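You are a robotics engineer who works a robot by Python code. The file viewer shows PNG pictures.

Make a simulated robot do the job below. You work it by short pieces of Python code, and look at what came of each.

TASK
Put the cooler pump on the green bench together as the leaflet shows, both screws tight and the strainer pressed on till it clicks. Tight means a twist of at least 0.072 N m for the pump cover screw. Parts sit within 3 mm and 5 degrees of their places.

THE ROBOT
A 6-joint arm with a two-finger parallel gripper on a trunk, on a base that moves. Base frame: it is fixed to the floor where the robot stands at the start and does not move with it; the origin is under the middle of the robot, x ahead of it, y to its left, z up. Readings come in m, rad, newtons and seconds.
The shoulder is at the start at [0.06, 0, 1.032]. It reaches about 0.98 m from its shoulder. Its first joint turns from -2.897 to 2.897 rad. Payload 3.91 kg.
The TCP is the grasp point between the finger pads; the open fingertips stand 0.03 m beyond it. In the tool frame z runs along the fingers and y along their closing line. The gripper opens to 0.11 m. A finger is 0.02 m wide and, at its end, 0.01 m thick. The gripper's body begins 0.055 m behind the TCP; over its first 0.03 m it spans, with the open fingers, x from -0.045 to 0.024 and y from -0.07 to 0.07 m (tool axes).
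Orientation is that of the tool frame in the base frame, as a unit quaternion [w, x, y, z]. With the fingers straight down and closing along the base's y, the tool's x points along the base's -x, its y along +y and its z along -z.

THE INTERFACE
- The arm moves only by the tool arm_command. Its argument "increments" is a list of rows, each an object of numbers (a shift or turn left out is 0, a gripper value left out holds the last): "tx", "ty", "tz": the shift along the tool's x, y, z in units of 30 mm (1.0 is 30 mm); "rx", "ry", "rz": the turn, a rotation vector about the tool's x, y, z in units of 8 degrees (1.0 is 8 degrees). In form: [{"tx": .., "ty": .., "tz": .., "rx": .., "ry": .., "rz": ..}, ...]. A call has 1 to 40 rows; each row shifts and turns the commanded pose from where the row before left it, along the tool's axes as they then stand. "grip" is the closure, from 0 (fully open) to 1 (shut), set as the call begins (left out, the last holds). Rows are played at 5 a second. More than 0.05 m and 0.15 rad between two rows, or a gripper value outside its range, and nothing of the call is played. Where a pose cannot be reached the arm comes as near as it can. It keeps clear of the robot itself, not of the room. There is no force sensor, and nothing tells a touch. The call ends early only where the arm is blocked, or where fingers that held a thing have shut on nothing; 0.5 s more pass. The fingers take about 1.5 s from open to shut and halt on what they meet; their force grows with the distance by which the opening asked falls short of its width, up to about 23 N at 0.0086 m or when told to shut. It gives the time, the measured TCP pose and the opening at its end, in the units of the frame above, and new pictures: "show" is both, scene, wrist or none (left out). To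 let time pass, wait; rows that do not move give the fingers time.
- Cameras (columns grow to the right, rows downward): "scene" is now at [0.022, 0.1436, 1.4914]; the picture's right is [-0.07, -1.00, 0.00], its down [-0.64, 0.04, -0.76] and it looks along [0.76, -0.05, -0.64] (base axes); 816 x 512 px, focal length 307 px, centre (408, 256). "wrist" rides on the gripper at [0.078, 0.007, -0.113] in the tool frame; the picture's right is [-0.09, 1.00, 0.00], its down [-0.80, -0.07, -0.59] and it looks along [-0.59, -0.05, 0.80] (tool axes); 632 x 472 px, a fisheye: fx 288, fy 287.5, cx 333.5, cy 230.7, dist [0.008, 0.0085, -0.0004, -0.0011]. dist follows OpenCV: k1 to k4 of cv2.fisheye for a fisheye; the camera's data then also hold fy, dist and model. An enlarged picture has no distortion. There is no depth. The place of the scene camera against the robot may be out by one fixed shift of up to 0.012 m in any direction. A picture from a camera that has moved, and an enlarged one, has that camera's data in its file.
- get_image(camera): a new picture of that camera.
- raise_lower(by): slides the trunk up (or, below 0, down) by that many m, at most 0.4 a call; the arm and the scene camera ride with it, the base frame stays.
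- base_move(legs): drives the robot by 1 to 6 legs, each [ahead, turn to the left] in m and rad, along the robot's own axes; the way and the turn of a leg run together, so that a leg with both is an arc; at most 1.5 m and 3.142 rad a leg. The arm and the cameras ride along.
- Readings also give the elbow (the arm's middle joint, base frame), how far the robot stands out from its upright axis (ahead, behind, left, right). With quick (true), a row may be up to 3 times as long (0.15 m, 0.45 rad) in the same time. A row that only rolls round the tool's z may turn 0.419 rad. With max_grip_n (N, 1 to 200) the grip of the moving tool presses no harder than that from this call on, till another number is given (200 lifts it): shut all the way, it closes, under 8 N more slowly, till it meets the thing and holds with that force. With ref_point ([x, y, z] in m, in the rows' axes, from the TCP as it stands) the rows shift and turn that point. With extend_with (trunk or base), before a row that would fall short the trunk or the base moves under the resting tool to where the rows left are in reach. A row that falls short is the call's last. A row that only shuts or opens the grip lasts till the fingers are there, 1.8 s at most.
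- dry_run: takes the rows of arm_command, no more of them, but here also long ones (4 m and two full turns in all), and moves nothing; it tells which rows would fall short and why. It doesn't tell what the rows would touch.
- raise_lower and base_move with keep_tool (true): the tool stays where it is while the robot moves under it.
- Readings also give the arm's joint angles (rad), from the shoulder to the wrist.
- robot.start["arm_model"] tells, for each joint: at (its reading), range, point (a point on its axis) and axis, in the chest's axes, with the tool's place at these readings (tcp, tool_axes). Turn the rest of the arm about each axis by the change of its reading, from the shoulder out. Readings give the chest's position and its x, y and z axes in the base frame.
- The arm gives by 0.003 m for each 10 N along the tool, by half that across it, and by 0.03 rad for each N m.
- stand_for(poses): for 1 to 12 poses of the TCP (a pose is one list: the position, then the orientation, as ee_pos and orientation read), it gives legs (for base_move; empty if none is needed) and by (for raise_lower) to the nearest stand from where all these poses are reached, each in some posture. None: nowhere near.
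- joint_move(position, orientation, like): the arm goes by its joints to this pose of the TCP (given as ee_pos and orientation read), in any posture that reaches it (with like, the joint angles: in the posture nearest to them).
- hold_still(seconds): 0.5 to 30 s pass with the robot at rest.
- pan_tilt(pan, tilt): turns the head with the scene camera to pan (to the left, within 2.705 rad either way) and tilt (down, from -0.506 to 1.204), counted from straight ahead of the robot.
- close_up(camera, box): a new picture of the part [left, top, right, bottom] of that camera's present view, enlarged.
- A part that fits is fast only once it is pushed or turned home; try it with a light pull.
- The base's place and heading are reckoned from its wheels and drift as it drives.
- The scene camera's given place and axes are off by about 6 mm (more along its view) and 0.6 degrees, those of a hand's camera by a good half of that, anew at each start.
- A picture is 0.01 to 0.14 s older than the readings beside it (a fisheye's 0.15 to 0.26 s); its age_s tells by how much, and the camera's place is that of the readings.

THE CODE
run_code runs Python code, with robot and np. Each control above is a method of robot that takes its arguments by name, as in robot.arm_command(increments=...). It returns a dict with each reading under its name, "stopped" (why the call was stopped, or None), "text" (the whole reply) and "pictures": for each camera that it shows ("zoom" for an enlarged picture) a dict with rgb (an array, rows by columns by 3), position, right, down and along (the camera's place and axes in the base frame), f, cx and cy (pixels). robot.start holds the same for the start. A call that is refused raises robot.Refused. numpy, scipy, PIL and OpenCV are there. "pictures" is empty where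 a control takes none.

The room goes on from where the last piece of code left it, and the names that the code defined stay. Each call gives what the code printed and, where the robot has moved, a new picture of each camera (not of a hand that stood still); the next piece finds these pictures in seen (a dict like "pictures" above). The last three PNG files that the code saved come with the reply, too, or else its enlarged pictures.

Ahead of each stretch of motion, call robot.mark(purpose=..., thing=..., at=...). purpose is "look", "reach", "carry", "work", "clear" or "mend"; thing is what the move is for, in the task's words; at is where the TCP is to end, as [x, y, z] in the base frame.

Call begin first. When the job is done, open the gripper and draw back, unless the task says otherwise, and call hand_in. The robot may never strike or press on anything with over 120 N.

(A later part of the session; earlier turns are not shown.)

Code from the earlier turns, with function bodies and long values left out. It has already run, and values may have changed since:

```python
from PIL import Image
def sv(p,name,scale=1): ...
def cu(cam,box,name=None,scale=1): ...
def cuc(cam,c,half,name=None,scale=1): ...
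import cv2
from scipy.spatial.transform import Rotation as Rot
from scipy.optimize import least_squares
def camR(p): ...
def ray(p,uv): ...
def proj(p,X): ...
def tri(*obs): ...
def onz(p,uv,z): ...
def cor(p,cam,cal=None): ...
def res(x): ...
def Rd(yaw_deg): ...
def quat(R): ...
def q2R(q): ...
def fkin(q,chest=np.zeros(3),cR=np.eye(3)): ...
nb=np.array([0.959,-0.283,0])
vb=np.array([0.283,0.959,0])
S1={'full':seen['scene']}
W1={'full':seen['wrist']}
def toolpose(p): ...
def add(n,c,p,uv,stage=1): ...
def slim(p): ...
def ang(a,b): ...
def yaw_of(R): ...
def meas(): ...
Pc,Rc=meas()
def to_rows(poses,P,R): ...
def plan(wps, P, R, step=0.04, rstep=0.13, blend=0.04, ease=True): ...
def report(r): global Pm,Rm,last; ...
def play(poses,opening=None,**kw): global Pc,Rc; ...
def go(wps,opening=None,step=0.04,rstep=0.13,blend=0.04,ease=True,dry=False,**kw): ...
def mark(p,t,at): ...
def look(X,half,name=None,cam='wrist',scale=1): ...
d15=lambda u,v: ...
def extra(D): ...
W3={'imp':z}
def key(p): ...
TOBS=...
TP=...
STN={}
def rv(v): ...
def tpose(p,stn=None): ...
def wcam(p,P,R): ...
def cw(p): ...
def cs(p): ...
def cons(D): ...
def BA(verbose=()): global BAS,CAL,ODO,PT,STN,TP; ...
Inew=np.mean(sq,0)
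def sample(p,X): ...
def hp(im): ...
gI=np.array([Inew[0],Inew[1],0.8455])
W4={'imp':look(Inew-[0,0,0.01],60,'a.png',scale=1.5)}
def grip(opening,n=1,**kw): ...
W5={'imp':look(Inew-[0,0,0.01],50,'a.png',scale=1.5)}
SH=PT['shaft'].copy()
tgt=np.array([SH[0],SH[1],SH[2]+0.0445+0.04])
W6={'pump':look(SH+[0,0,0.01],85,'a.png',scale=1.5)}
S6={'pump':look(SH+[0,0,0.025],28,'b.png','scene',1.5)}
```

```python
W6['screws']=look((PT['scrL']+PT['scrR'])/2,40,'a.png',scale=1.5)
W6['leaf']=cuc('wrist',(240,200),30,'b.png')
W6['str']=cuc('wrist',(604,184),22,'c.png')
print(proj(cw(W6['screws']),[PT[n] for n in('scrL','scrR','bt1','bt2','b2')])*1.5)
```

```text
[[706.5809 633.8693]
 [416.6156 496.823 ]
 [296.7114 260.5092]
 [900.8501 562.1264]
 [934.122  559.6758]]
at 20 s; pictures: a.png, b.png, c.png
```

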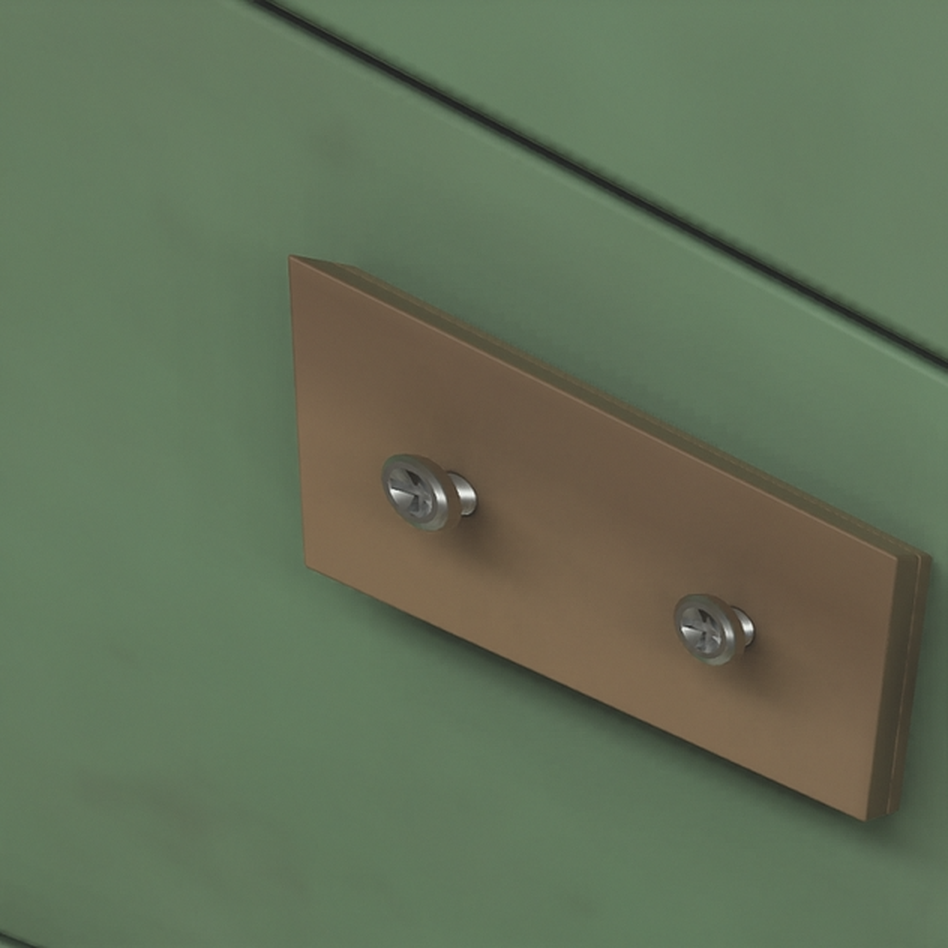

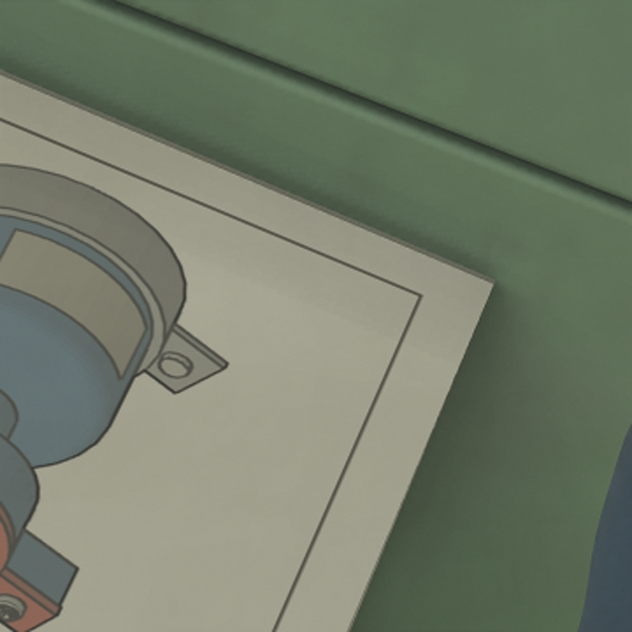

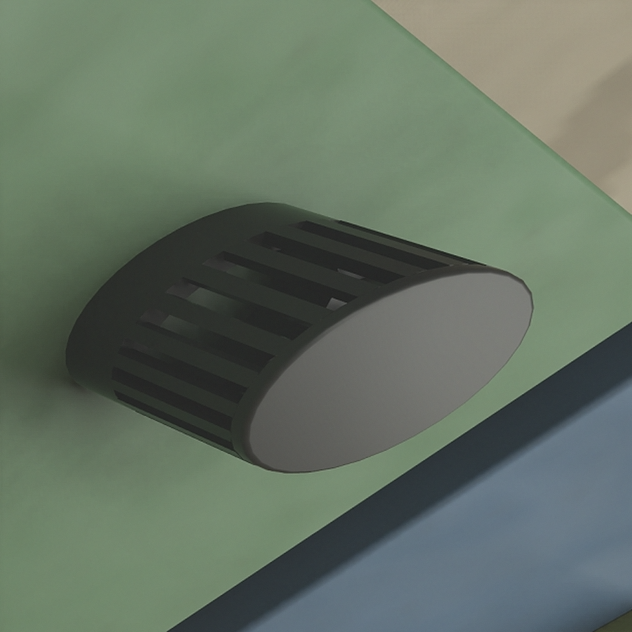

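```python
w=W6['pump']; s_=S6['pump']
add('holeL','wrist',w,d15(721.5,582.5)); add('holeR','wrist',w,d15(199.5,349.5)); add('sdtip','wrist',w,d15(840,891))
add('holeL','scene',s_,d15(307,509)); add('holeR','scene',s_,d15(798,499)); add('shaft','scene',s_,d15(563,481))
for n,uv in zip(('scrL','scrR','bt1','bt2','b2'),[(701,631),(411,493),(289,256),(896,559),(932,557)]): add(n,'wrist',W6['screws'],d15(*uv))
add('leaf','wrist',W6['leaf'],(421,296)); add('leaf','scene',s_,d15(375,318)); add('leaf','scene',S1['pump'],(272,30))
# ear corners: near/far, left/right
add('eLn','wrist',w,d15(806,567)); add('eLn','scene',s_,d15(261,548)); add('eLn','wrist',W1['pump'],(556,305))
add('eLf','wrist',w,d15(753,651)); add('eLf','scene',s_,d15(232,473)); add('eLf','wrist',W1['pump'],(590,384))
add('eRn','wrist',w,d15(143,261)); add('eRn','scene',s_,d15(879,536)); add('eRn','wrist',W1['pump'],(59,329))
add('eRf','wrist',w,d15(109,370)); add('eRf','scene',s_,d15(838,461)); add('eRf','wrist',W1['pump'],(103,407))
TP['iv1']=np.array([0.012,-0.02,0.033]);TP['iv2']=np.array([0.02,0.012,0.033])
TOBS+=[('iv1','wrist',w,d15(247,578),w,0),('iv1','scene',s_,d15(829,268),w,0),('iv2','wrist',w,d15(552,467),w,0),('iv2','scene',s_,d15(742,392),w,0)]
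BA(['imp2','w1','w2','cL','cR','holeL','holeR','shaft','eLn','eLf','eRn','eRf','scrL','scrR','bt1','bt2','b2','iv1','iv2','fL','fR'])
def ontz(p,uv,z):
    q=wcam(p,np.zeros(3),np.eye(3)); return onz(q,uv,z)
zv=(TP['iv1'][2]+TP['iv2'][2])/2; zh=zv-(PT['imp'][2]-PT['v0'][2])
sq=[ontz(w,d15(*uv),zh) for uv in [(437,699),(496,722),(470,774),(412,751)]]; hub=np.mean(sq,0)
print('hub top in tool',hub,[round(ang(sq[i],sq[i-1]),1) for i in range(4)])
a,b=TP['iv1'],TP['iv2']; d=b-a; cv_=(a+b)/2+np.array([-d[1],d[0],0])/2; print('vane centre',cv_)
P,R=tpose(w); print('tool',P,yaw_of(R),Rot.from_matrix(R@Rc.T).as_rotvec(),'cmd err',P-Pc)
print('imp world',P+R@hub,P+R@cv_,'yaw',ang(P+R@a,P+R@b)+45-180,'pump yaw',ang(PT['holeR'],PT['holeL'])-90,(PT['holeL']+PT['holeR'])/2)
```

```text
cost 50.3210932527202 n 198
[-0.0051 -0.0029 -0.0174 -0.0019 -0.0082  0.0087] [0.001  0.001  0.0012 0.0008 0.0011 0.0014]
[ 0.0027 -0.0022  0.0094 -0.0062 -0.0033  0.0077] [0.0003 0.0006 0.0007 0.0014 0.0015 0.0015]
 stn [0.3453 0.0798 1.319 ] [-0.0006 -0.0005 -0.0001  0.0001  0.0006 -0.0005] [0.0004 0.0004 0.0004 0.0011 0.0013 0.0011]
 stn [0.6463 0.2095 1.3186] [ 0.0005 -0.0001  0.0001  0.0001  0.0005  0.0002] [0.0005 0.0004 0.0004 0.0011 0.0012 0.0011]
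 stn [ 0.5801 -0.1015  1.1376] [-0.      0.      0.0004  0.0016 -0.0005 -0.0003] [0.0005 0.0005 0.0005 0.0014 0.0014 0.0012]
 stn [1.0209 0.2116 1.    ] [-0.0004 -0.0002  0.001  -0.0053  0.0006  0.0003] [0.0004 0.0004 0.0004 0.0015 0.0019 0.0015]
 stn [1.0189 0.2112 0.9581] [ 0.0001 -0.0006 -0.0007  0.0027 -0.0007 -0.0006] [0.0004 0.0004 0.0004 0.0015 0.002  0.0015]
 stn [1.017  0.1256 0.9583] [ 0.0005  0.0011 -0.0008  0.0013 -0.0005 -0.0001] [0.0004 0.0005 0.0005 0.0018 0.002  0.0016]
holeL [ 0.6686 -0.0495  0.9331] [0.0006 0.0006 0.0009] res [0.3 0.7 0.3 0.4 0.2 0.4]
holeR [ 0.6449 -0.1281  0.9332] [0.0007 0.0006 0.0009] res [0.7 0.7 0.4 0.8 0.4 0.3 0.7]
shaft [ 0.6569 -0.0888  0.9391] [0.0007 0.0006 0.0009] res [0.3 0.3 0.5 0.2 0.5]
scrL [ 0.6172 -0.2539  0.8258] [0.0008 0.0008 0.001 ] res [0.8 0.3 0.5 0.3 0.4]
scrR [ 0.6057 -0.2921  0.8259] [0.0008 0.0009 0.001 ] res [0.4 0.9 0.9 0.5 0.1]
b2 [ 0.6045 -0.2277  0.8007] [0.0008 0.0008 0.001 ] res [1.1 0.3 0.5 0.4 1.1]
bt1 [ 0.5806 -0.3075  0.8141] [0.0008 0.0009 0.0011] res [0.4 0.8 0.5 0.6 0.4]
bt2 [ 0.6047 -0.2277  0.8142] [0.0008 0.0008 0.001 ] res [0.3 0.8 0.1 0.7 0.2]
cL [1.0579 0.0244 0.8064] [0.0006 0.0005 0.0009] res [0.2 0.1 0.2 0.6 0.3 0.8]
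cR [ 1.0245 -0.0506  0.8064] [0.0006 0.0006 0.0009] res [0.4 0.2 0.2 0.5 0.5 0.3]
imp2 [1.0892 0.0967 0.828 ] [0.0007 0.0006 0.0011] res [0.2 0.2]
w1 [1.0719 0.0803 0.8121] [0.0006 0.0007 0.0011] res [0.1 0.1]
w2 [1.0727 0.1142 0.8124] [0.0006 0.0006 0.0011] res [0. 0.]
eLn [ 0.6644 -0.0375  0.9331] [0.0006 0.0006 0.0009] res [0.3 0.1 0.3]
eLf [ 0.6792 -0.0419  0.933 ] [0.0006 0.0006 0.0009] res [0.3 1.1 0.6]
eRn [ 0.6347 -0.1356  0.9329] [0.0007 0.0007 0.001 ] res [0.4 0.6 0.1]
eRf [ 0.6495 -0.1402  0.9328] [0.0007 0.0007 0.001 ] res [0.4 0.9 0.3]
fL [0.0096 0.0008 0.0295] [0.0004 0.0002 0.0007] res [0.9 0.6 0.5 1.7 0.9]
fR [ 0.0095 -0.0008  0.0295] [0.0004 0.0002 0.0007] res [0.9 0.4 0.6 1.6 0.8]
iv1 [ 0.0128 -0.0209  0.0329] [0.0006 0.0004 0.001 ] res [0. 0.]
iv2 [0.0216 0.0119 0.0329] [0.0005 0.0003 0.001 ] res [0.1 0.1]
hub top in tool [ 0.0008 -0.0001  0.0171] [np.float64(-150.7), np.float64(-60.2), np.float64(28.6), np.float64(120.8)]
vane centre [ 0.0008 -0.0001  0.0329]
tool [ 0.6571 -0.0905  1.0247] 13.459642042871842 [0.0009 0.0035 0.001 ] cmd err [-0.0001 -0.0018  0.0012]
imp world [ 0.6562 -0.0907  1.0076] [ 0.6562 -0.0907  0.9918] yaw -16.398252815280102 pump yaw -16.77533250840993 [ 0.6568 -0.0888  0.9331]
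at 20 s; pictures: none, as the robot has not moved
```

```python
SH=np.array([0.6568,-0.0888,0.9391]); hubT=hub.copy()
go([(Pc+[0.0006,0.0017,-0.0385],Rd(13.05))],step=0.02)
W7={'pump':look(SH+[0,0,0.005],90,'a.png',scale=1.5)}
S7={'pump':look(SH+[0,0,0.005],22,'b.png','scene',1.5)}
print(proj(cw(W7['pump']),[PT[n] for n in('holeL','holeR','eLn','eLf','eRn','eRf')])*1.5)
print(proj(cs(S7['pump']),[Pm+Rm@TP['iv1'],Pm+Rm@TP['iv2']])*1.5)
```

```text
t 21.1 stopped None open 0.0151 q [0.511, 0.216, 0.0, 2.1, 0.0, 0.822, -0.979] trunk [-0.457, 0.153]
 cmd [ 0.6578 -0.087   0.985 ] 13.05 meas [ 0.6571 -0.0875  0.9864] 12.91 err mm [-0.66 -0.47  1.35] rot err [-0.0032 -0.0017 -0.0025] ee [0.6578, -0.0862, 0.9861]
[[761.1052 587.9067]
 [162.6508 340.9025]
 [857.2162 570.3257]
 [796.348  659.5622]
 [ 94.1561 243.9442]
 [ 61.848  364.2412]]
[[809.4402 331.9525]
 [696.1992 488.9176]]
at 21 s; pictures: scene, wrist, a.png, b.png
```

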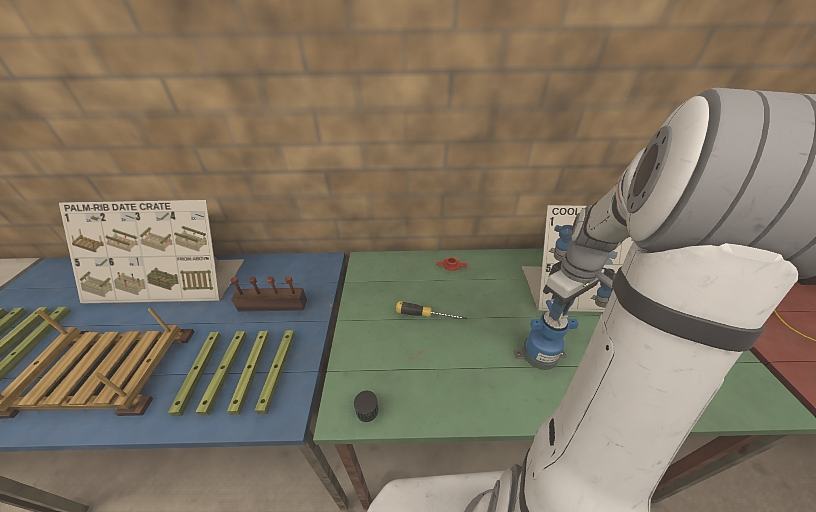

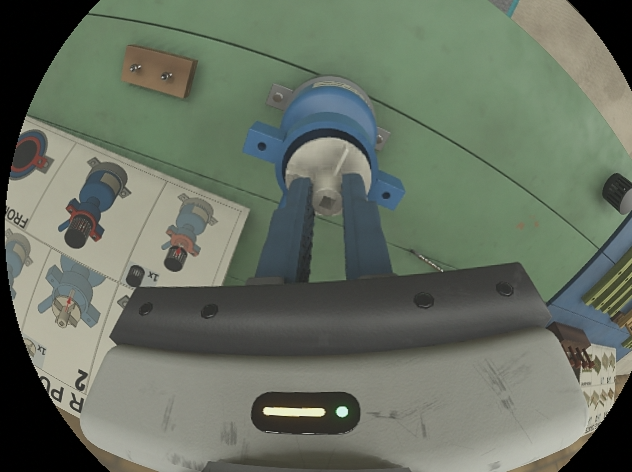

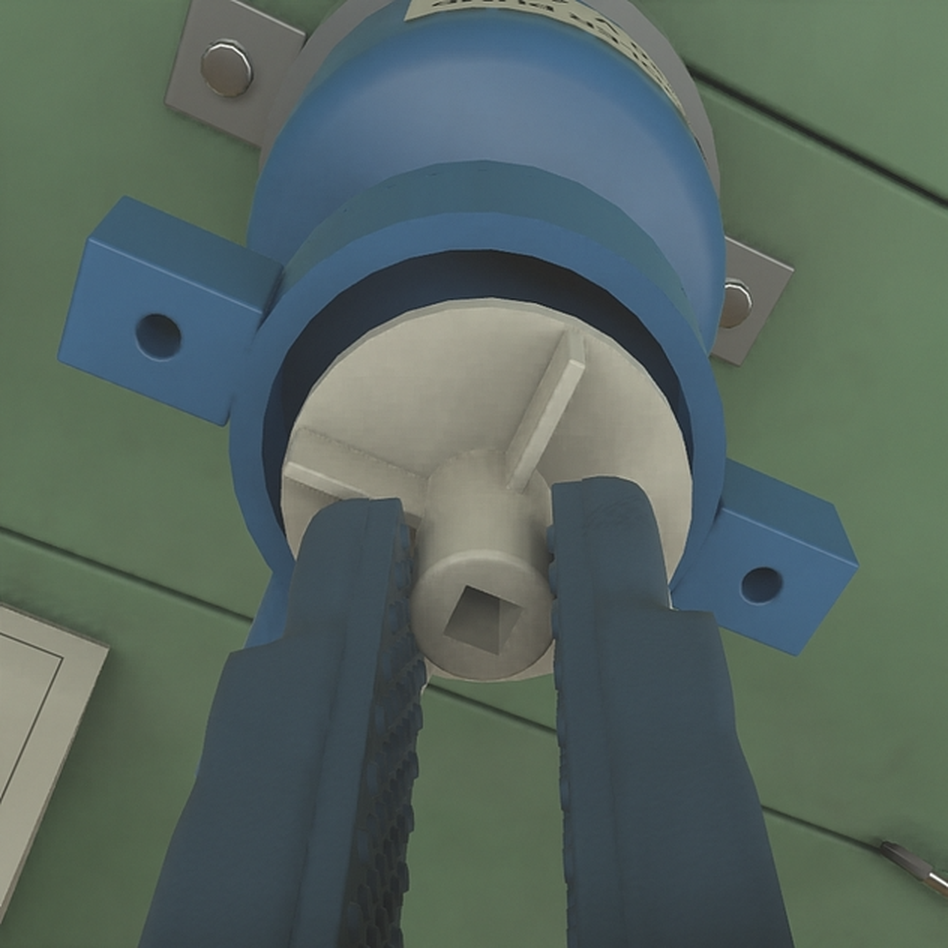

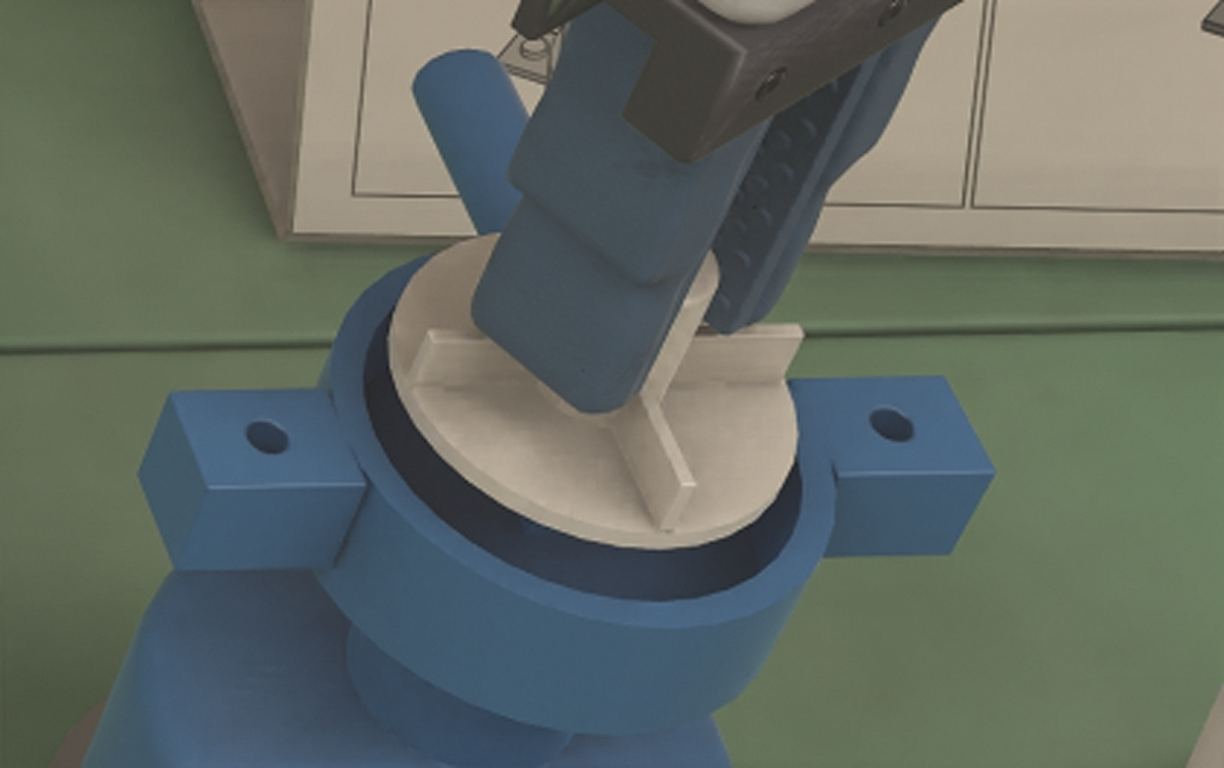

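```python
def locate(wobs,sobs=()):
    p0=wobs[0][1]; P0,R0_=toolpose(p0)
    def res(d):
        P,R=P0+d[:3],rv(d[3:])@R0_; r=list(d/[.001,.001,.001,.003,.003,.003])
        for X,p,uv in wobs:
            X=PT[X] if isinstance(X,str) else X
            r+=list((proj(wcam(p,P,R),X)[0]-uv)/(0.5+p['f']*0.0006))
        for X,p,uv in sobs: r+=list((proj(cs(p),P+R@X)[0]-uv)/1.5)
        return np.array(r)
    s=least_squares(res,np.zeros(6),x_scale=0.001); STN[key(p0)]=s.x
    print('locate',s.x,'sd',np.sqrt(np.diag(np.linalg.inv(s.jac.T@s.jac))),'cost',round(s.cost,1))
    return P0+s.x[:3],rv(s.x[3:])@R0_
w=W7['pump']
wo=[(n,w,d15(*uv)) for n,uv in zip(('holeL','holeR','eLn','eLf','eRn','eRf','sdtip','leaf'),[(762,585),(158.5,336),(859,566),(797,657),(89,238),(57,360),(881,843),(62,657)])]
P,R=locate(wo,[(TP['iv1'],S7['pump'],d15(803,330)),(TP['iv2'],S7['pump'],d15(689,485))])
for n,p,uv in wo: add(n,'wrist',p,uv)
TOBS+=[('iv1','scene',S7['pump'],d15(803,330),w,0),('iv2','scene',S7['pump'],d15(689,485),w,0)]
bot=P+R@(hubT+[0,0,0.027]); print(bot,bot-SH,yaw_of(R),Rot.from_matrix(R@Rc.T).as_rotvec())
s_=cs(S1['pump'])
# bowl floor height: foot of the shaft's near-left edge
Xe=SH-0.003*nb+0.003*vb
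for z in (0.909,0.911,0.913,0.915): print(z,proj(s_,[Xe[0],Xe[1],z]),proj(cw(W1['pump']),[Xe[0],Xe[1],z]))
```

```text
locate [ 0.0009  0.0001 -0.0007  0.0033 -0.0002  0.0001] sd [0.0001 0.0001 0.0002 0.0015 0.0014 0.0011] cost 3.0
[ 0.6573 -0.0876  0.9417] [0.0005 0.0012 0.0026] 12.909061679539228 [ 0.0001 -0.0019 -0.0025]
0.909 [[387.6745 298.2647]] [[401.3913 308.7195]]
0.911 [[390.8632 291.5893]] [[395.913  311.2195]]
0.913 [[394.0635 284.8896]] [[390.3882 313.7408]]
0.915 [[397.2755 278.1655]] [[384.8165 316.2835]]
at 21 s; pictures: none, as the robot has not moved
```

```python
go([(Pc+[-0.0004,-0.0010,-0.001],Rc),(Pc+[-0.0004,-0.0010,-0.011],Rc)],step=0.003,blend=0.0005)
W8={'pump':look(SH,90,'a.png',scale=1.5)}
S8={'pump':look(SH+[0,0,0.005],22,'b.png','scene',1.5)}
print(proj(cw(W8['pump']),[PT[n] for n in('holeL','holeR')]+[Pm+Rm@TP['iv1'],Pm+Rm@TP['iv2'],Pm+Rm@hubT])*1.5)
print(proj(cs(S8['pump']),[Pm+Rm@TP['iv1'],Pm+Rm@TP['iv2']])*1.5)
```

```text
t 22.6 stopped None open 0.0151 q [0.513, 0.236, 0.0, 2.11, 0.0, 0.792, -0.983] trunk [-0.457, 0.153]
 cmd [ 0.6574 -0.088   0.974 ] 13.05 meas [ 0.6568 -0.0879  0.9749] 12.88 err mm [-0.61  0.07  0.83] rot err [-0.0008 -0.0012 -0.003 ] ee [0.6592, -0.0887, 0.975]
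[[778.3411 603.3775]
 [141.8082 347.3139]
 [282.6287 433.5029]
 [577.2998 326.1796]
 [482.3868 587.0654]]
[[785.4266 391.5131]
 [672.7474 548.0537]]
at 23 s; pictures: scene, wrist, a.png, b.png
```

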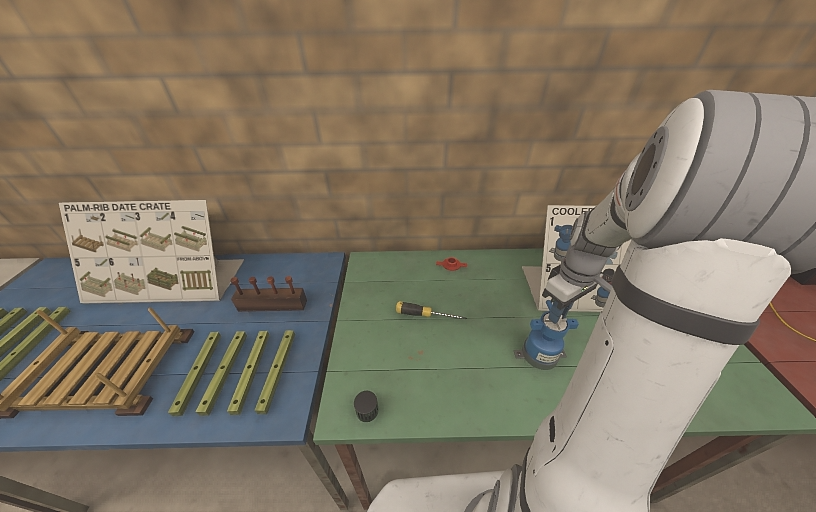

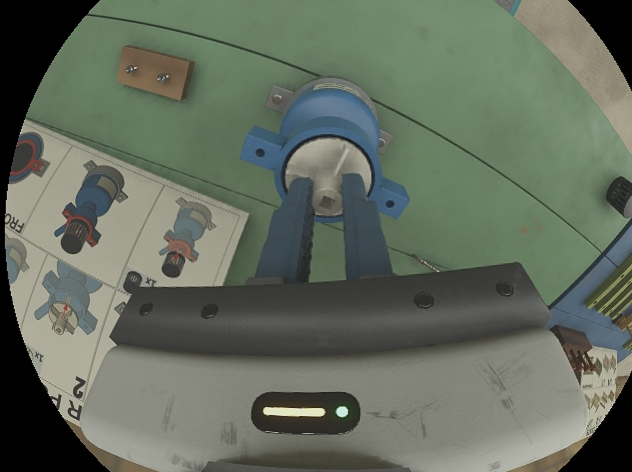

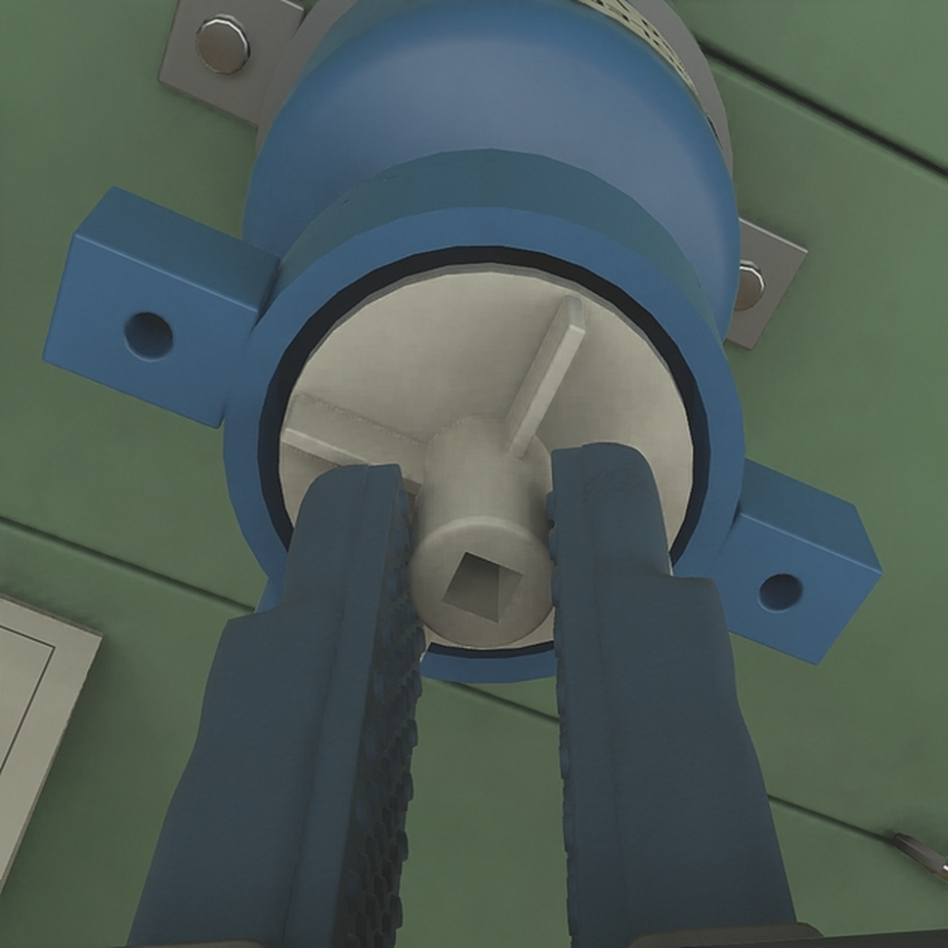

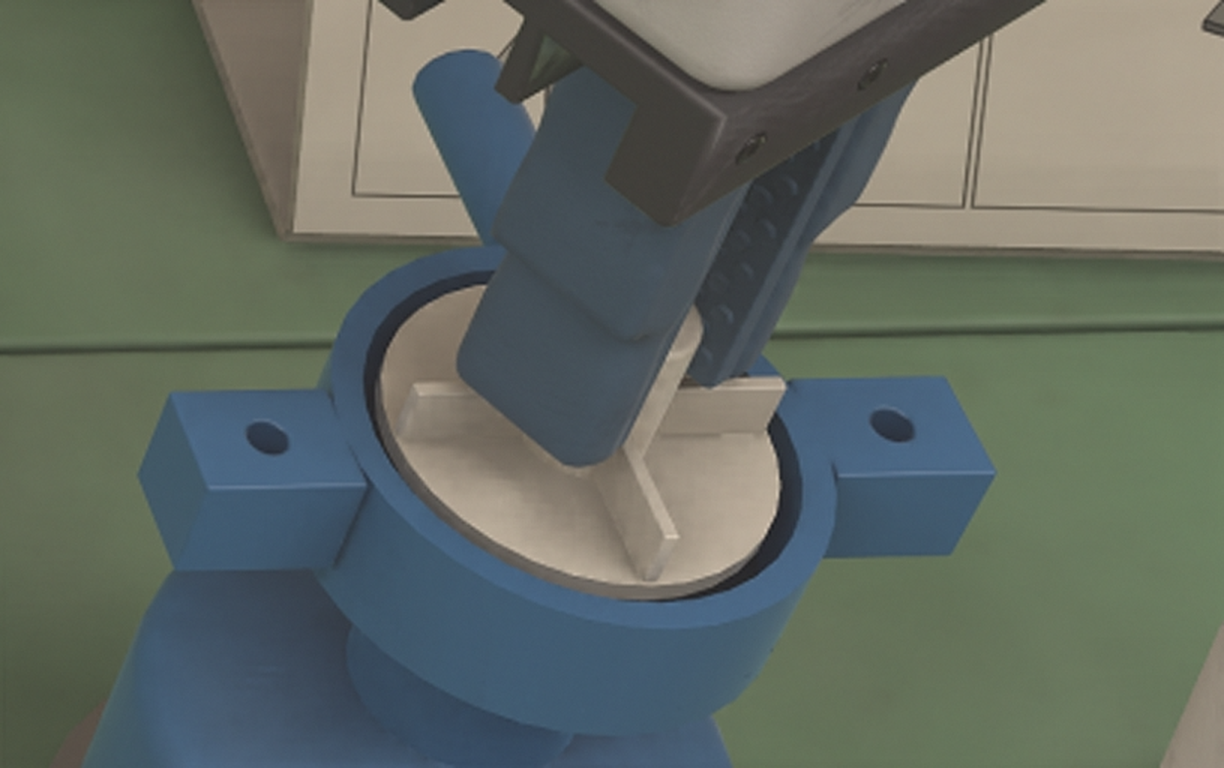

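```python
mark('work','impeller',[Pc[0],Pc[1],0.956])
go([(np.array([Pc[0],Pc[1],0.956]),Rc)],step=0.005)
W9={'pump':look(SH,95,'a.png',scale=1.5)}
S9={'pump':look(SH+[0,0,0.005],22,'b.png','scene',1.5)}
print(proj(cw(W9['pump']),[PT[n] for n in('holeL','holeR')]+[Pm+Rm@TP['iv1'],Pm+Rm@TP['iv2'],Pm+Rm@hubT])*1.5)
print(proj(cs(S9['pump']),[Pm+Rm@TP['iv1'],Pm+Rm@TP['iv2']])*1.5)
```

```text
t 23.9 stopped None open 0.0151 q [0.513, 0.264, 0.0, 2.122, -0.002, 0.752, -0.981] trunk [-0.457, 0.153]
 cmd [ 0.6574 -0.088   0.956 ] 13.05 meas [ 0.6573 -0.0883  0.9605] 12.85 err mm [-0.15 -0.29  4.46] rot err [-0.0036 -0.0026 -0.0035] ee [0.6591, -0.0884, 0.9603]
[[786.9936 590.7497]
 [132.7152 334.3873]
 [291.6773 369.5385]
 [572.3165 267.3258]
 [481.9232 515.7885]]
[[756.3877 455.2374]
 [645.4971 609.4881]]
at 24 s; pictures: scene, wrist, a.png, b.png
```

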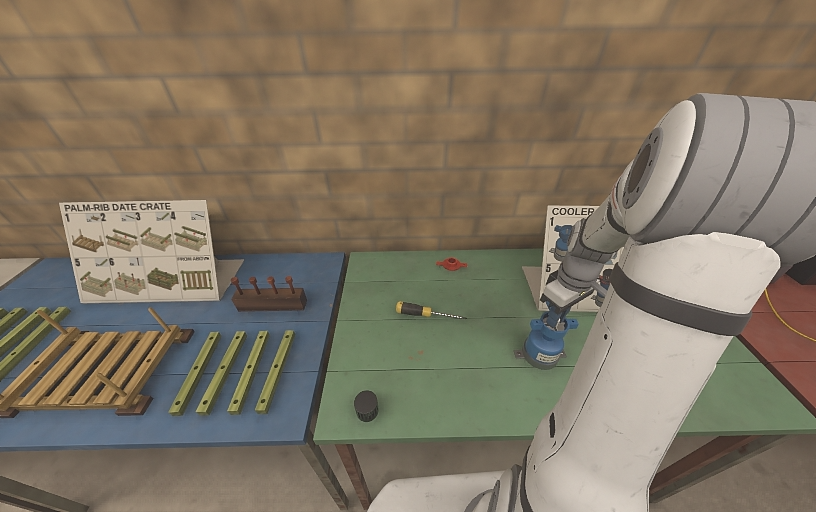

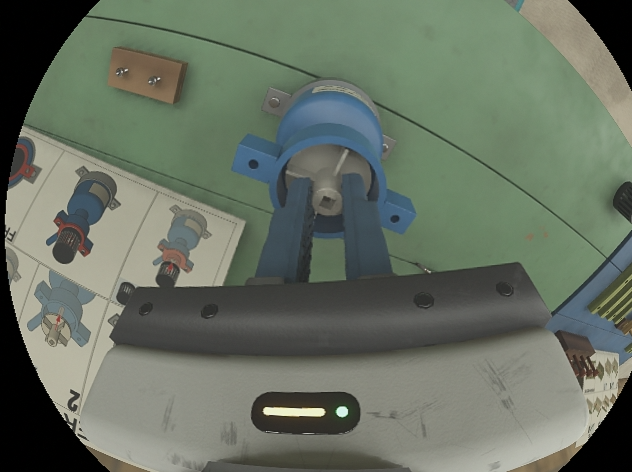

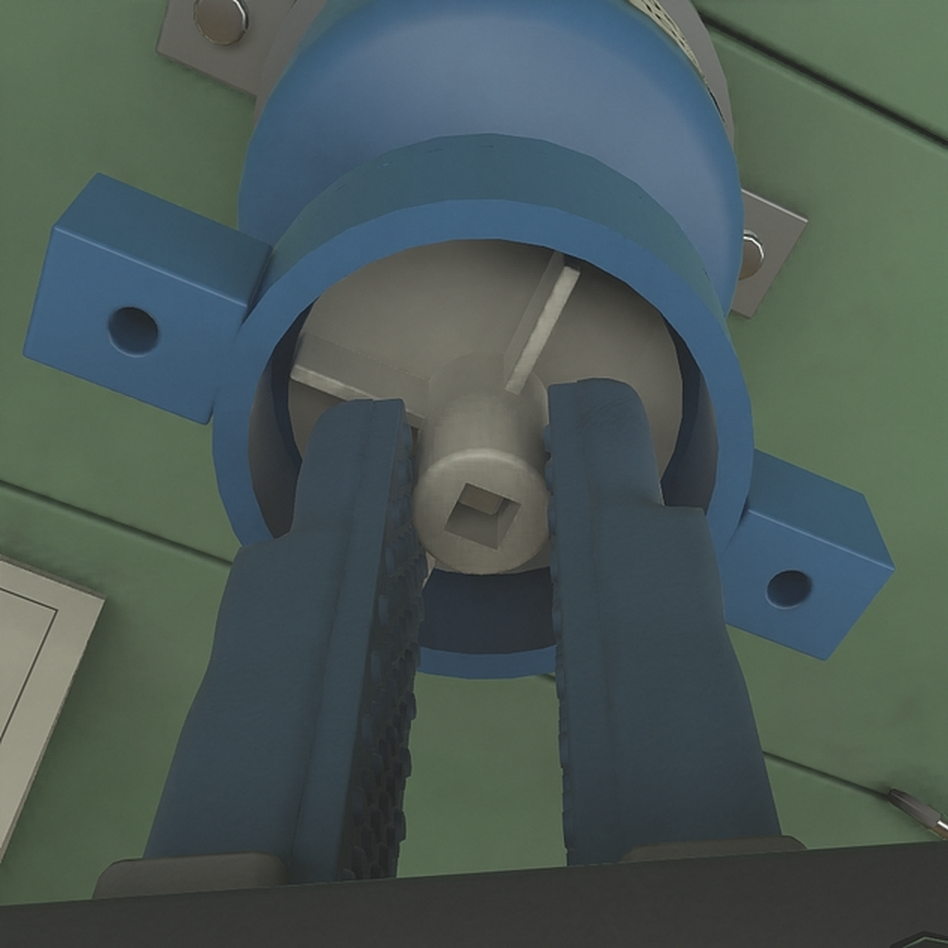

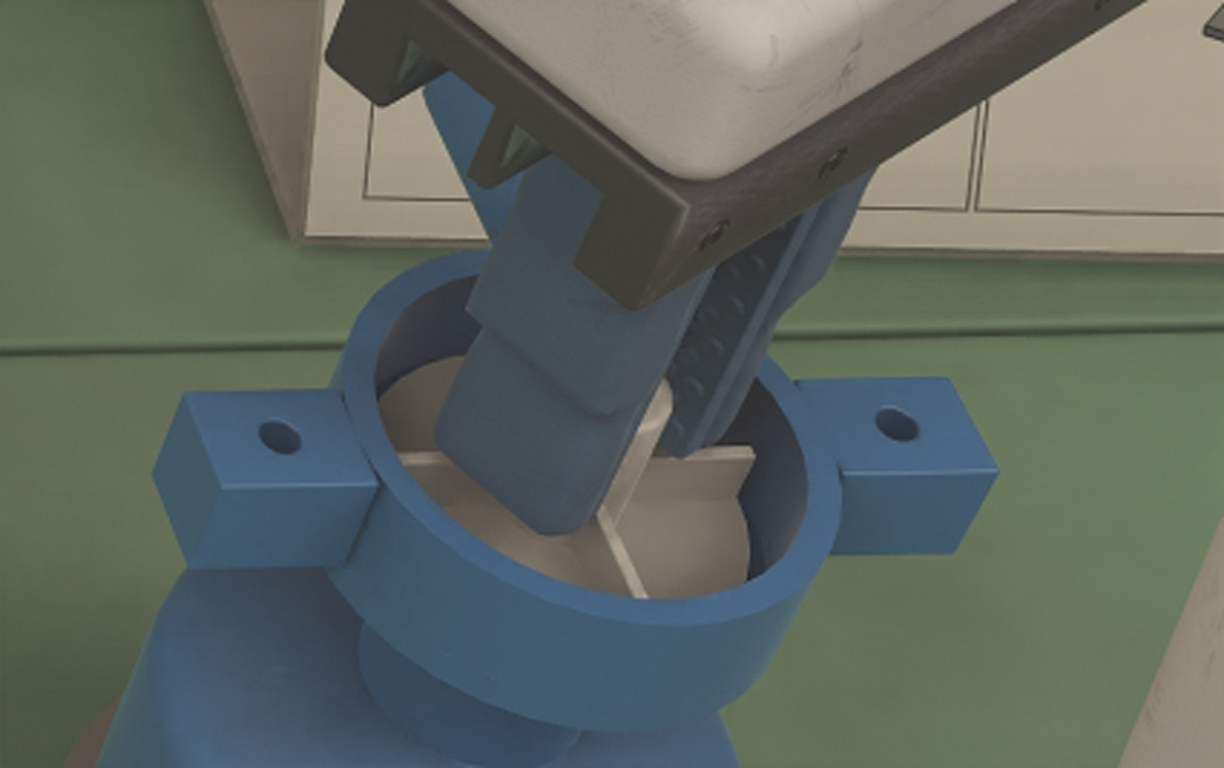

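```python
w=W9['pump']
wo=[(n,w,d15(*uv)) for n,uv in zip(('holeL','holeR','eLn','eLf','eRn','eRf','sdtip','leaf'),[(789,589),(133,330),(894,568),(826,660),(54,227),(23,354),(889,790),(57,608)])]
P,R=locate(wo,[(TP['iv1'],S9['pump'],d15(753,454))]); print(P+R@hubT)
for n,p,uv in wo: add(n,'wrist',p,uv)
TOBS+=[('iv1','scene',S9['pump'],d15(753,454),w,0)]
def circ(c,r,ax=None,n=72):
    t=np.linspace(0,2*np.pi,n); e1,e2=(np.array([1.,0,0]),np.array([0,1.,0])) if ax is None else ax
    return np.array(c)+r*(np.cos(t)[:,None]*e1+np.sin(t)[:,None]*e2)
def overlay(p,curves,name,scale=1.5,gain=1.0):
    im=cv2.resize(np.clip(np.asarray(p['rgb'])*float(gain),0,255).astype(np.uint8),None,fx=scale,fy=scale,interpolation=cv2.INTER_CUBIC)
    cols=[(255,255,0),(0,255,0),(255,0,255),(0,255,255),(255,255,255)]
    for i,c in enumerate(curves):
        for u,v in (proj(p,c)+0.5)*scale-0.5:
            if abs(u)<1e4 and abs(v)<1e4: cv2.circle(im,(int(round(u*4)),int(round(v*4))),4,cols[i%5],-1,cv2.LINE_AA,2)
    Image.fromarray(im).save(name)
overlay(cs(S1['pump']),[circ([SH[0],SH[1],z],0.0265) for z in(0.9331,0.915)],'a.png',gain=1.8)
I=PT['imp2']
overlay(cw(W3['imp']),[circ([I[0],I[1],z],0.0245) for z in(0.801,0.804)]+[circ(I,0.0078)],'b.png')
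```

```text
locate [ 0.0006 -0.0001 -0.0001  0.0023 -0.002   0.0007] sd [0.0001 0.0001 0.0002 0.0014 0.0014 0.0011] cost 2.4
[ 0.6571 -0.0887  0.9432]
at 24 s; pictures: a.png, b.png
```

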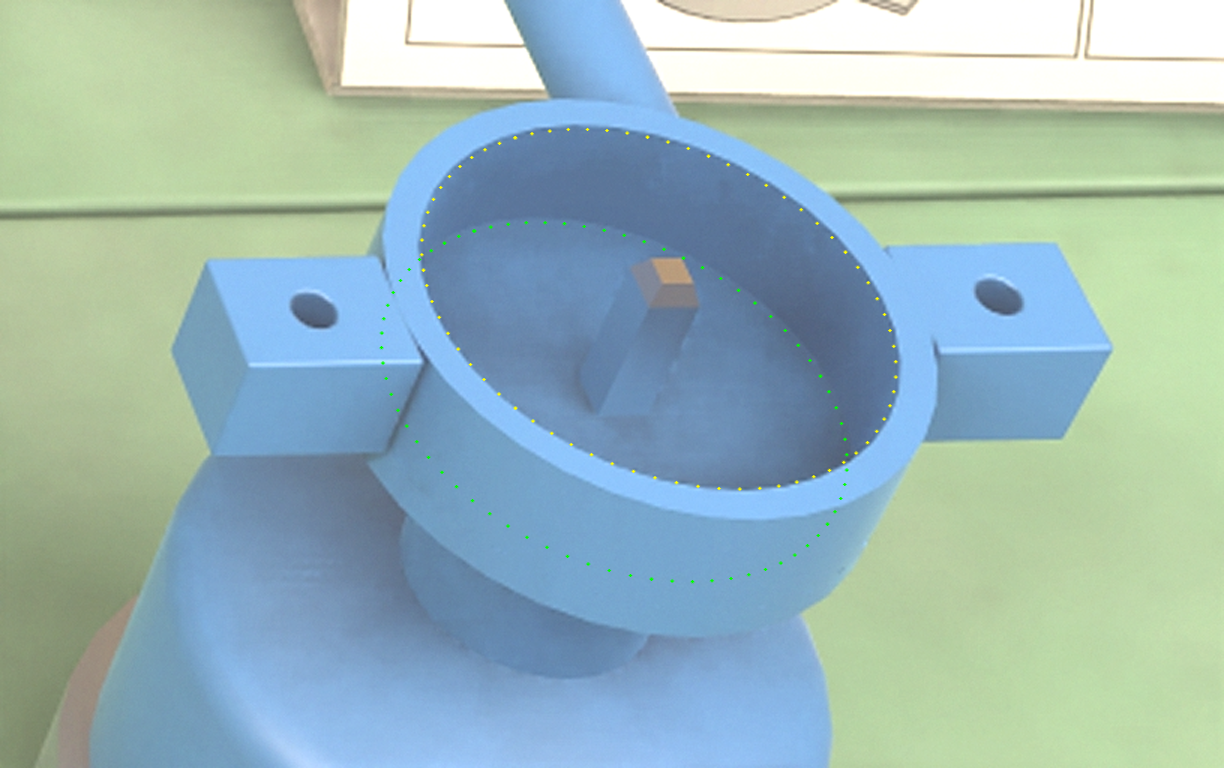

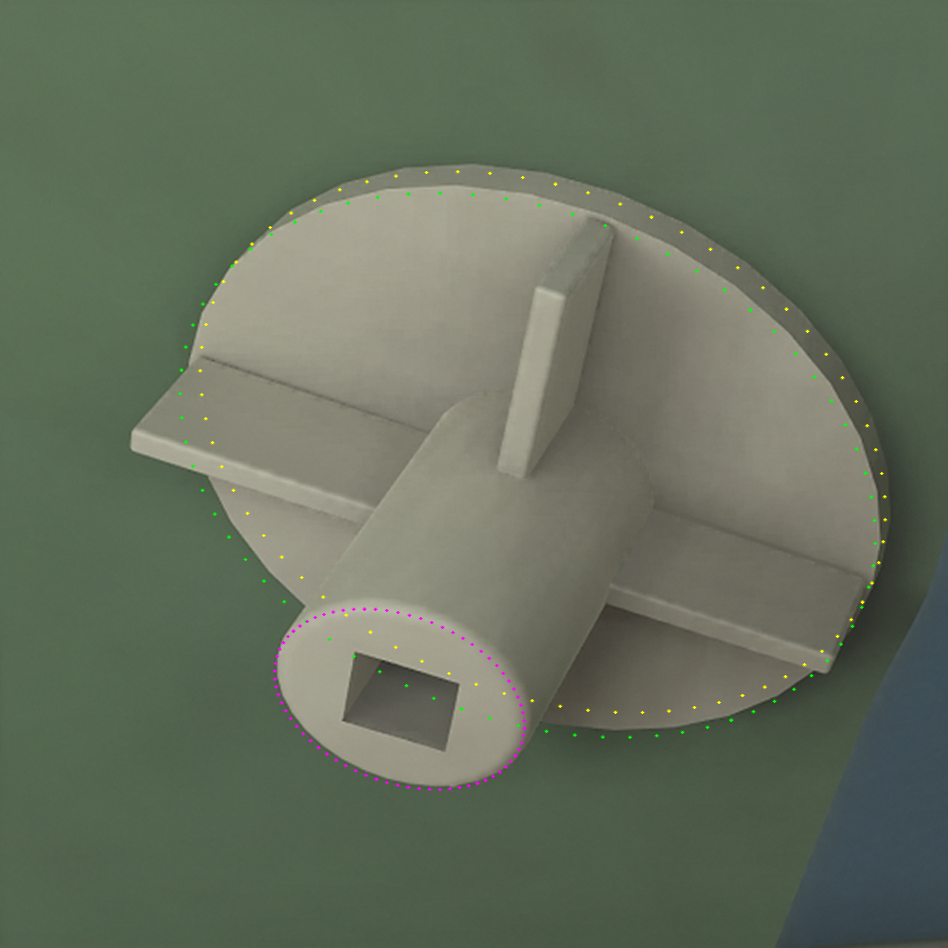

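```python
BA(['cL','cR','holeL','holeR','imp2'])
CV=(PT['cL']+PT['cR'])/2; print(CV,ang(PT['cR'],PT['cL'])-90)
cur=[circ(CV,0.030),circ(CV-[0,0,0.005],0.030),circ(CV+[0,0,0.016],0.018),circ(CV+[0,0,0.016],0.013)]
overlay(cw(W4['cover']),cur,'a.png'); overlay(cs(S1['cover']),cur,'b.png')
```

```text
cost 55.138958308280465 n 236
[-0.0054 -0.0029 -0.0178 -0.0019 -0.0078  0.0087] [0.0009 0.001  0.0011 0.0008 0.001  0.0012]
[ 0.0027 -0.0023  0.0093 -0.0068 -0.0032  0.008 ] [0.0003 0.0006 0.0007 0.0012 0.0014 0.0013]
 stn [0.3453 0.0798 1.319 ] [-0.0007 -0.0004  0.0001 -0.0004  0.0012 -0.0006] [0.0004 0.0004 0.0004 0.001  0.0011 0.001 ]
 stn [0.6463 0.2095 1.3186] [ 0.0003  0.      0.0002 -0.0002  0.001   0.0002] [0.0004 0.0004 0.0004 0.0011 0.0011 0.001 ]
 stn [ 0.5801 -0.1015  1.1376] [-0.0003  0.0001  0.0005  0.0006 -0.0003 -0.0007] [0.0004 0.0004 0.0004 0.0012 0.0012 0.0011]
 stn [ 0.5794 -0.0974  1.0993] [ 0.0005  0.0002 -0.0005  0.0017  0.0002 -0.0001] [0.0004 0.0004 0.0004 0.0014 0.0014 0.0013]
 stn [ 0.5794 -0.0981  1.0733] [ 0.0002 -0.0001  0.      0.001  -0.0012  0.0003] [0.0004 0.0004 0.0004 0.0014 0.0014 0.0013]
 stn [1.0209 0.2116 1.    ] [-0.0004 -0.0003  0.001  -0.0055  0.0007  0.0004] [0.0004 0.0004 0.0004 0.0014 0.0019 0.0015]
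 stn [1.0189 0.2112 0.9581] [ 0.0001 -0.0007 -0.0007  0.0026 -0.0007 -0.0005] [0.0004 0.0004 0.0004 0.0015 0.002  0.0015]
 stn [1.017  0.1256 0.9583] [ 0.0004  0.001  -0.0008  0.0012 -0.0004 -0.    ] [0.0004 0.0005 0.0005 0.0018 0.002  0.0016]
holeL [ 0.6684 -0.0495  0.9333] [0.0006 0.0004 0.0008] res [0.4 0.9 0.5 0.3 0.2 0.3 0.4 0.8]
holeR [ 0.6446 -0.1281  0.9333] [0.0006 0.0005 0.0008] res [0.7 0.7 0.4 0.7 0.4 0.4 0.7 0.2 0.1]
cL [1.0578 0.0242 0.8064] [0.0006 0.0005 0.0009] res [0.2 0.1 0.2 0.6 0.3 0.7]
cR [ 1.0244 -0.0508  0.8064] [0.0006 0.0005 0.0009] res [0.5 0.3 0.3 0.5 0.5 0.3]
imp2 [1.0892 0.0966 0.8281] [0.0007 0.0006 0.0011] res [0.1 0.1]
[ 1.0411 -0.0133  0.8064] -24.001803322470323
at 24 s; pictures: a.png, b.png
```

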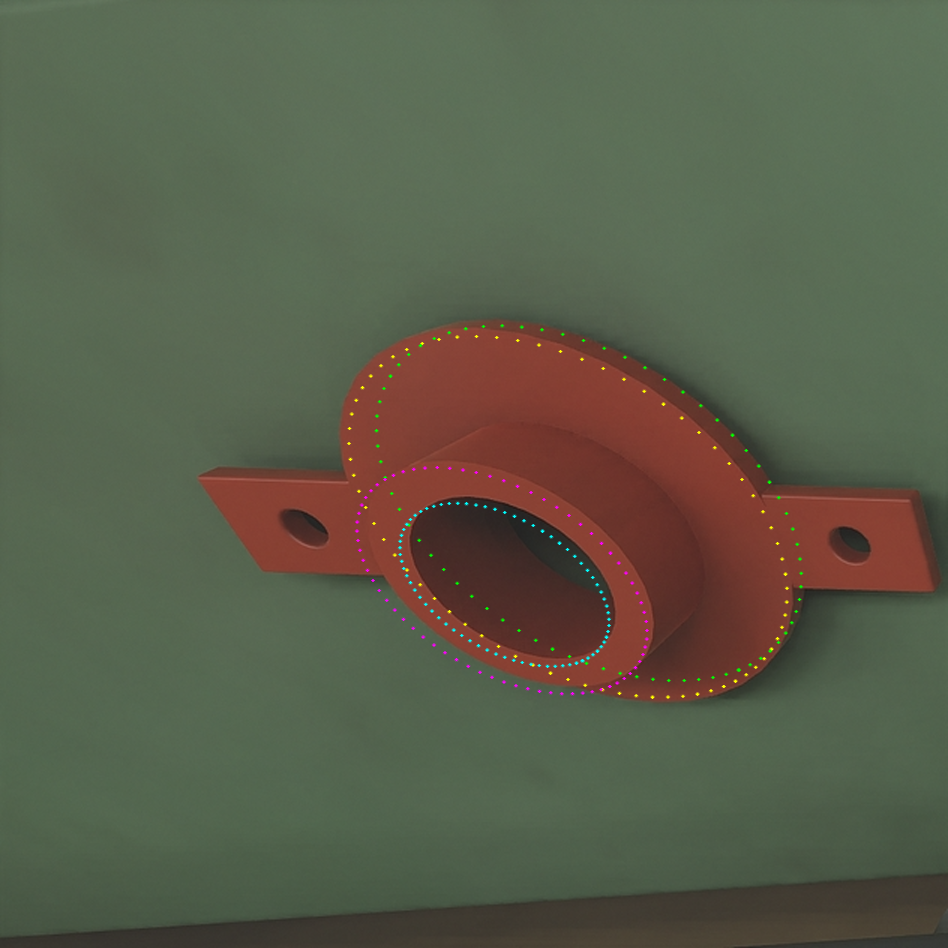

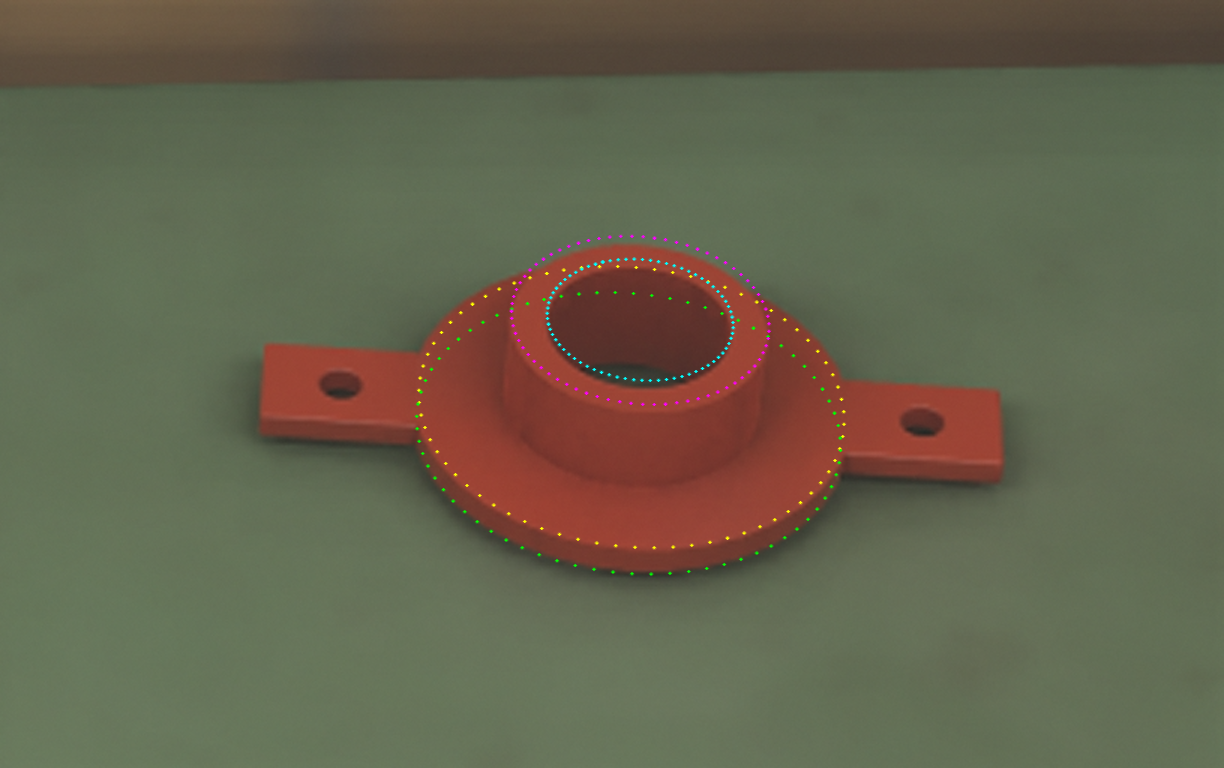

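```python
mark('clear','impeller',[Pc[0],Pc[1],1.0])
p0=Pc.copy()
play([(np.array([p0[0],p0[1],z]),Rc) for z in (0.9585,0.9597,0.9597,0.962,0.975,0.995)],opening=0.0215)
S10={'pump':look(SH+[0,0,0.005],22,'b.png','scene',1.5)}
gC=np.array([CV[0],CV[1],0.8388])
mark('reach','pump cover',gC)
go([(np.array([0.72,-0.03,1.02]),Rd(7)),(np.array([0.88,0.01,0.98]),Rd(-10)),(gC+[0,0,0.075],Rd(-24)),(gC+[0,0,0.022],Rd(-24))],opening=0.056,blend=0.05)
W11={'cover':look(CV,95,'a.png',scale=1.5)}
print(proj(cw(W11['cover']),[PT['cL'],PT['cR']])*1.5)
```

```text
t 25.6 stopped None open 0.0214 q [0.513, 0.202, 0.0, 2.089, -0.002, 0.845, -0.983] trunk [-0.457, 0.153]
 cmd [ 0.6574 -0.088   0.995 ] 13.05 meas [ 0.6563 -0.0885  0.9946] 12.86 err mm [-1.08 -0.46 -0.4 ] rot err [-0.0044 -0.0032 -0.0032] ee [0.6563, -0.0888, 0.9949]
t 28.9 stopped None open 0.056 q [0.054, 1.084, 0.0, 0.916, -0.002, 1.14, 0.119] trunk [-0.457, 0.153]
 cmd [ 1.0411 -0.0133  0.8608] -24.0 meas [ 1.042  -0.0111  0.861 ] -23.9 err mm [0.87 2.24 0.25] rot err [-0.0021 -0.0011  0.0017] ee [1.0436, -0.0112, 0.8623]
[[782.9209 493.5959]
 [189.8601 545.8304]]
at 29 s; pictures: scene, wrist, b.png, a.png
```

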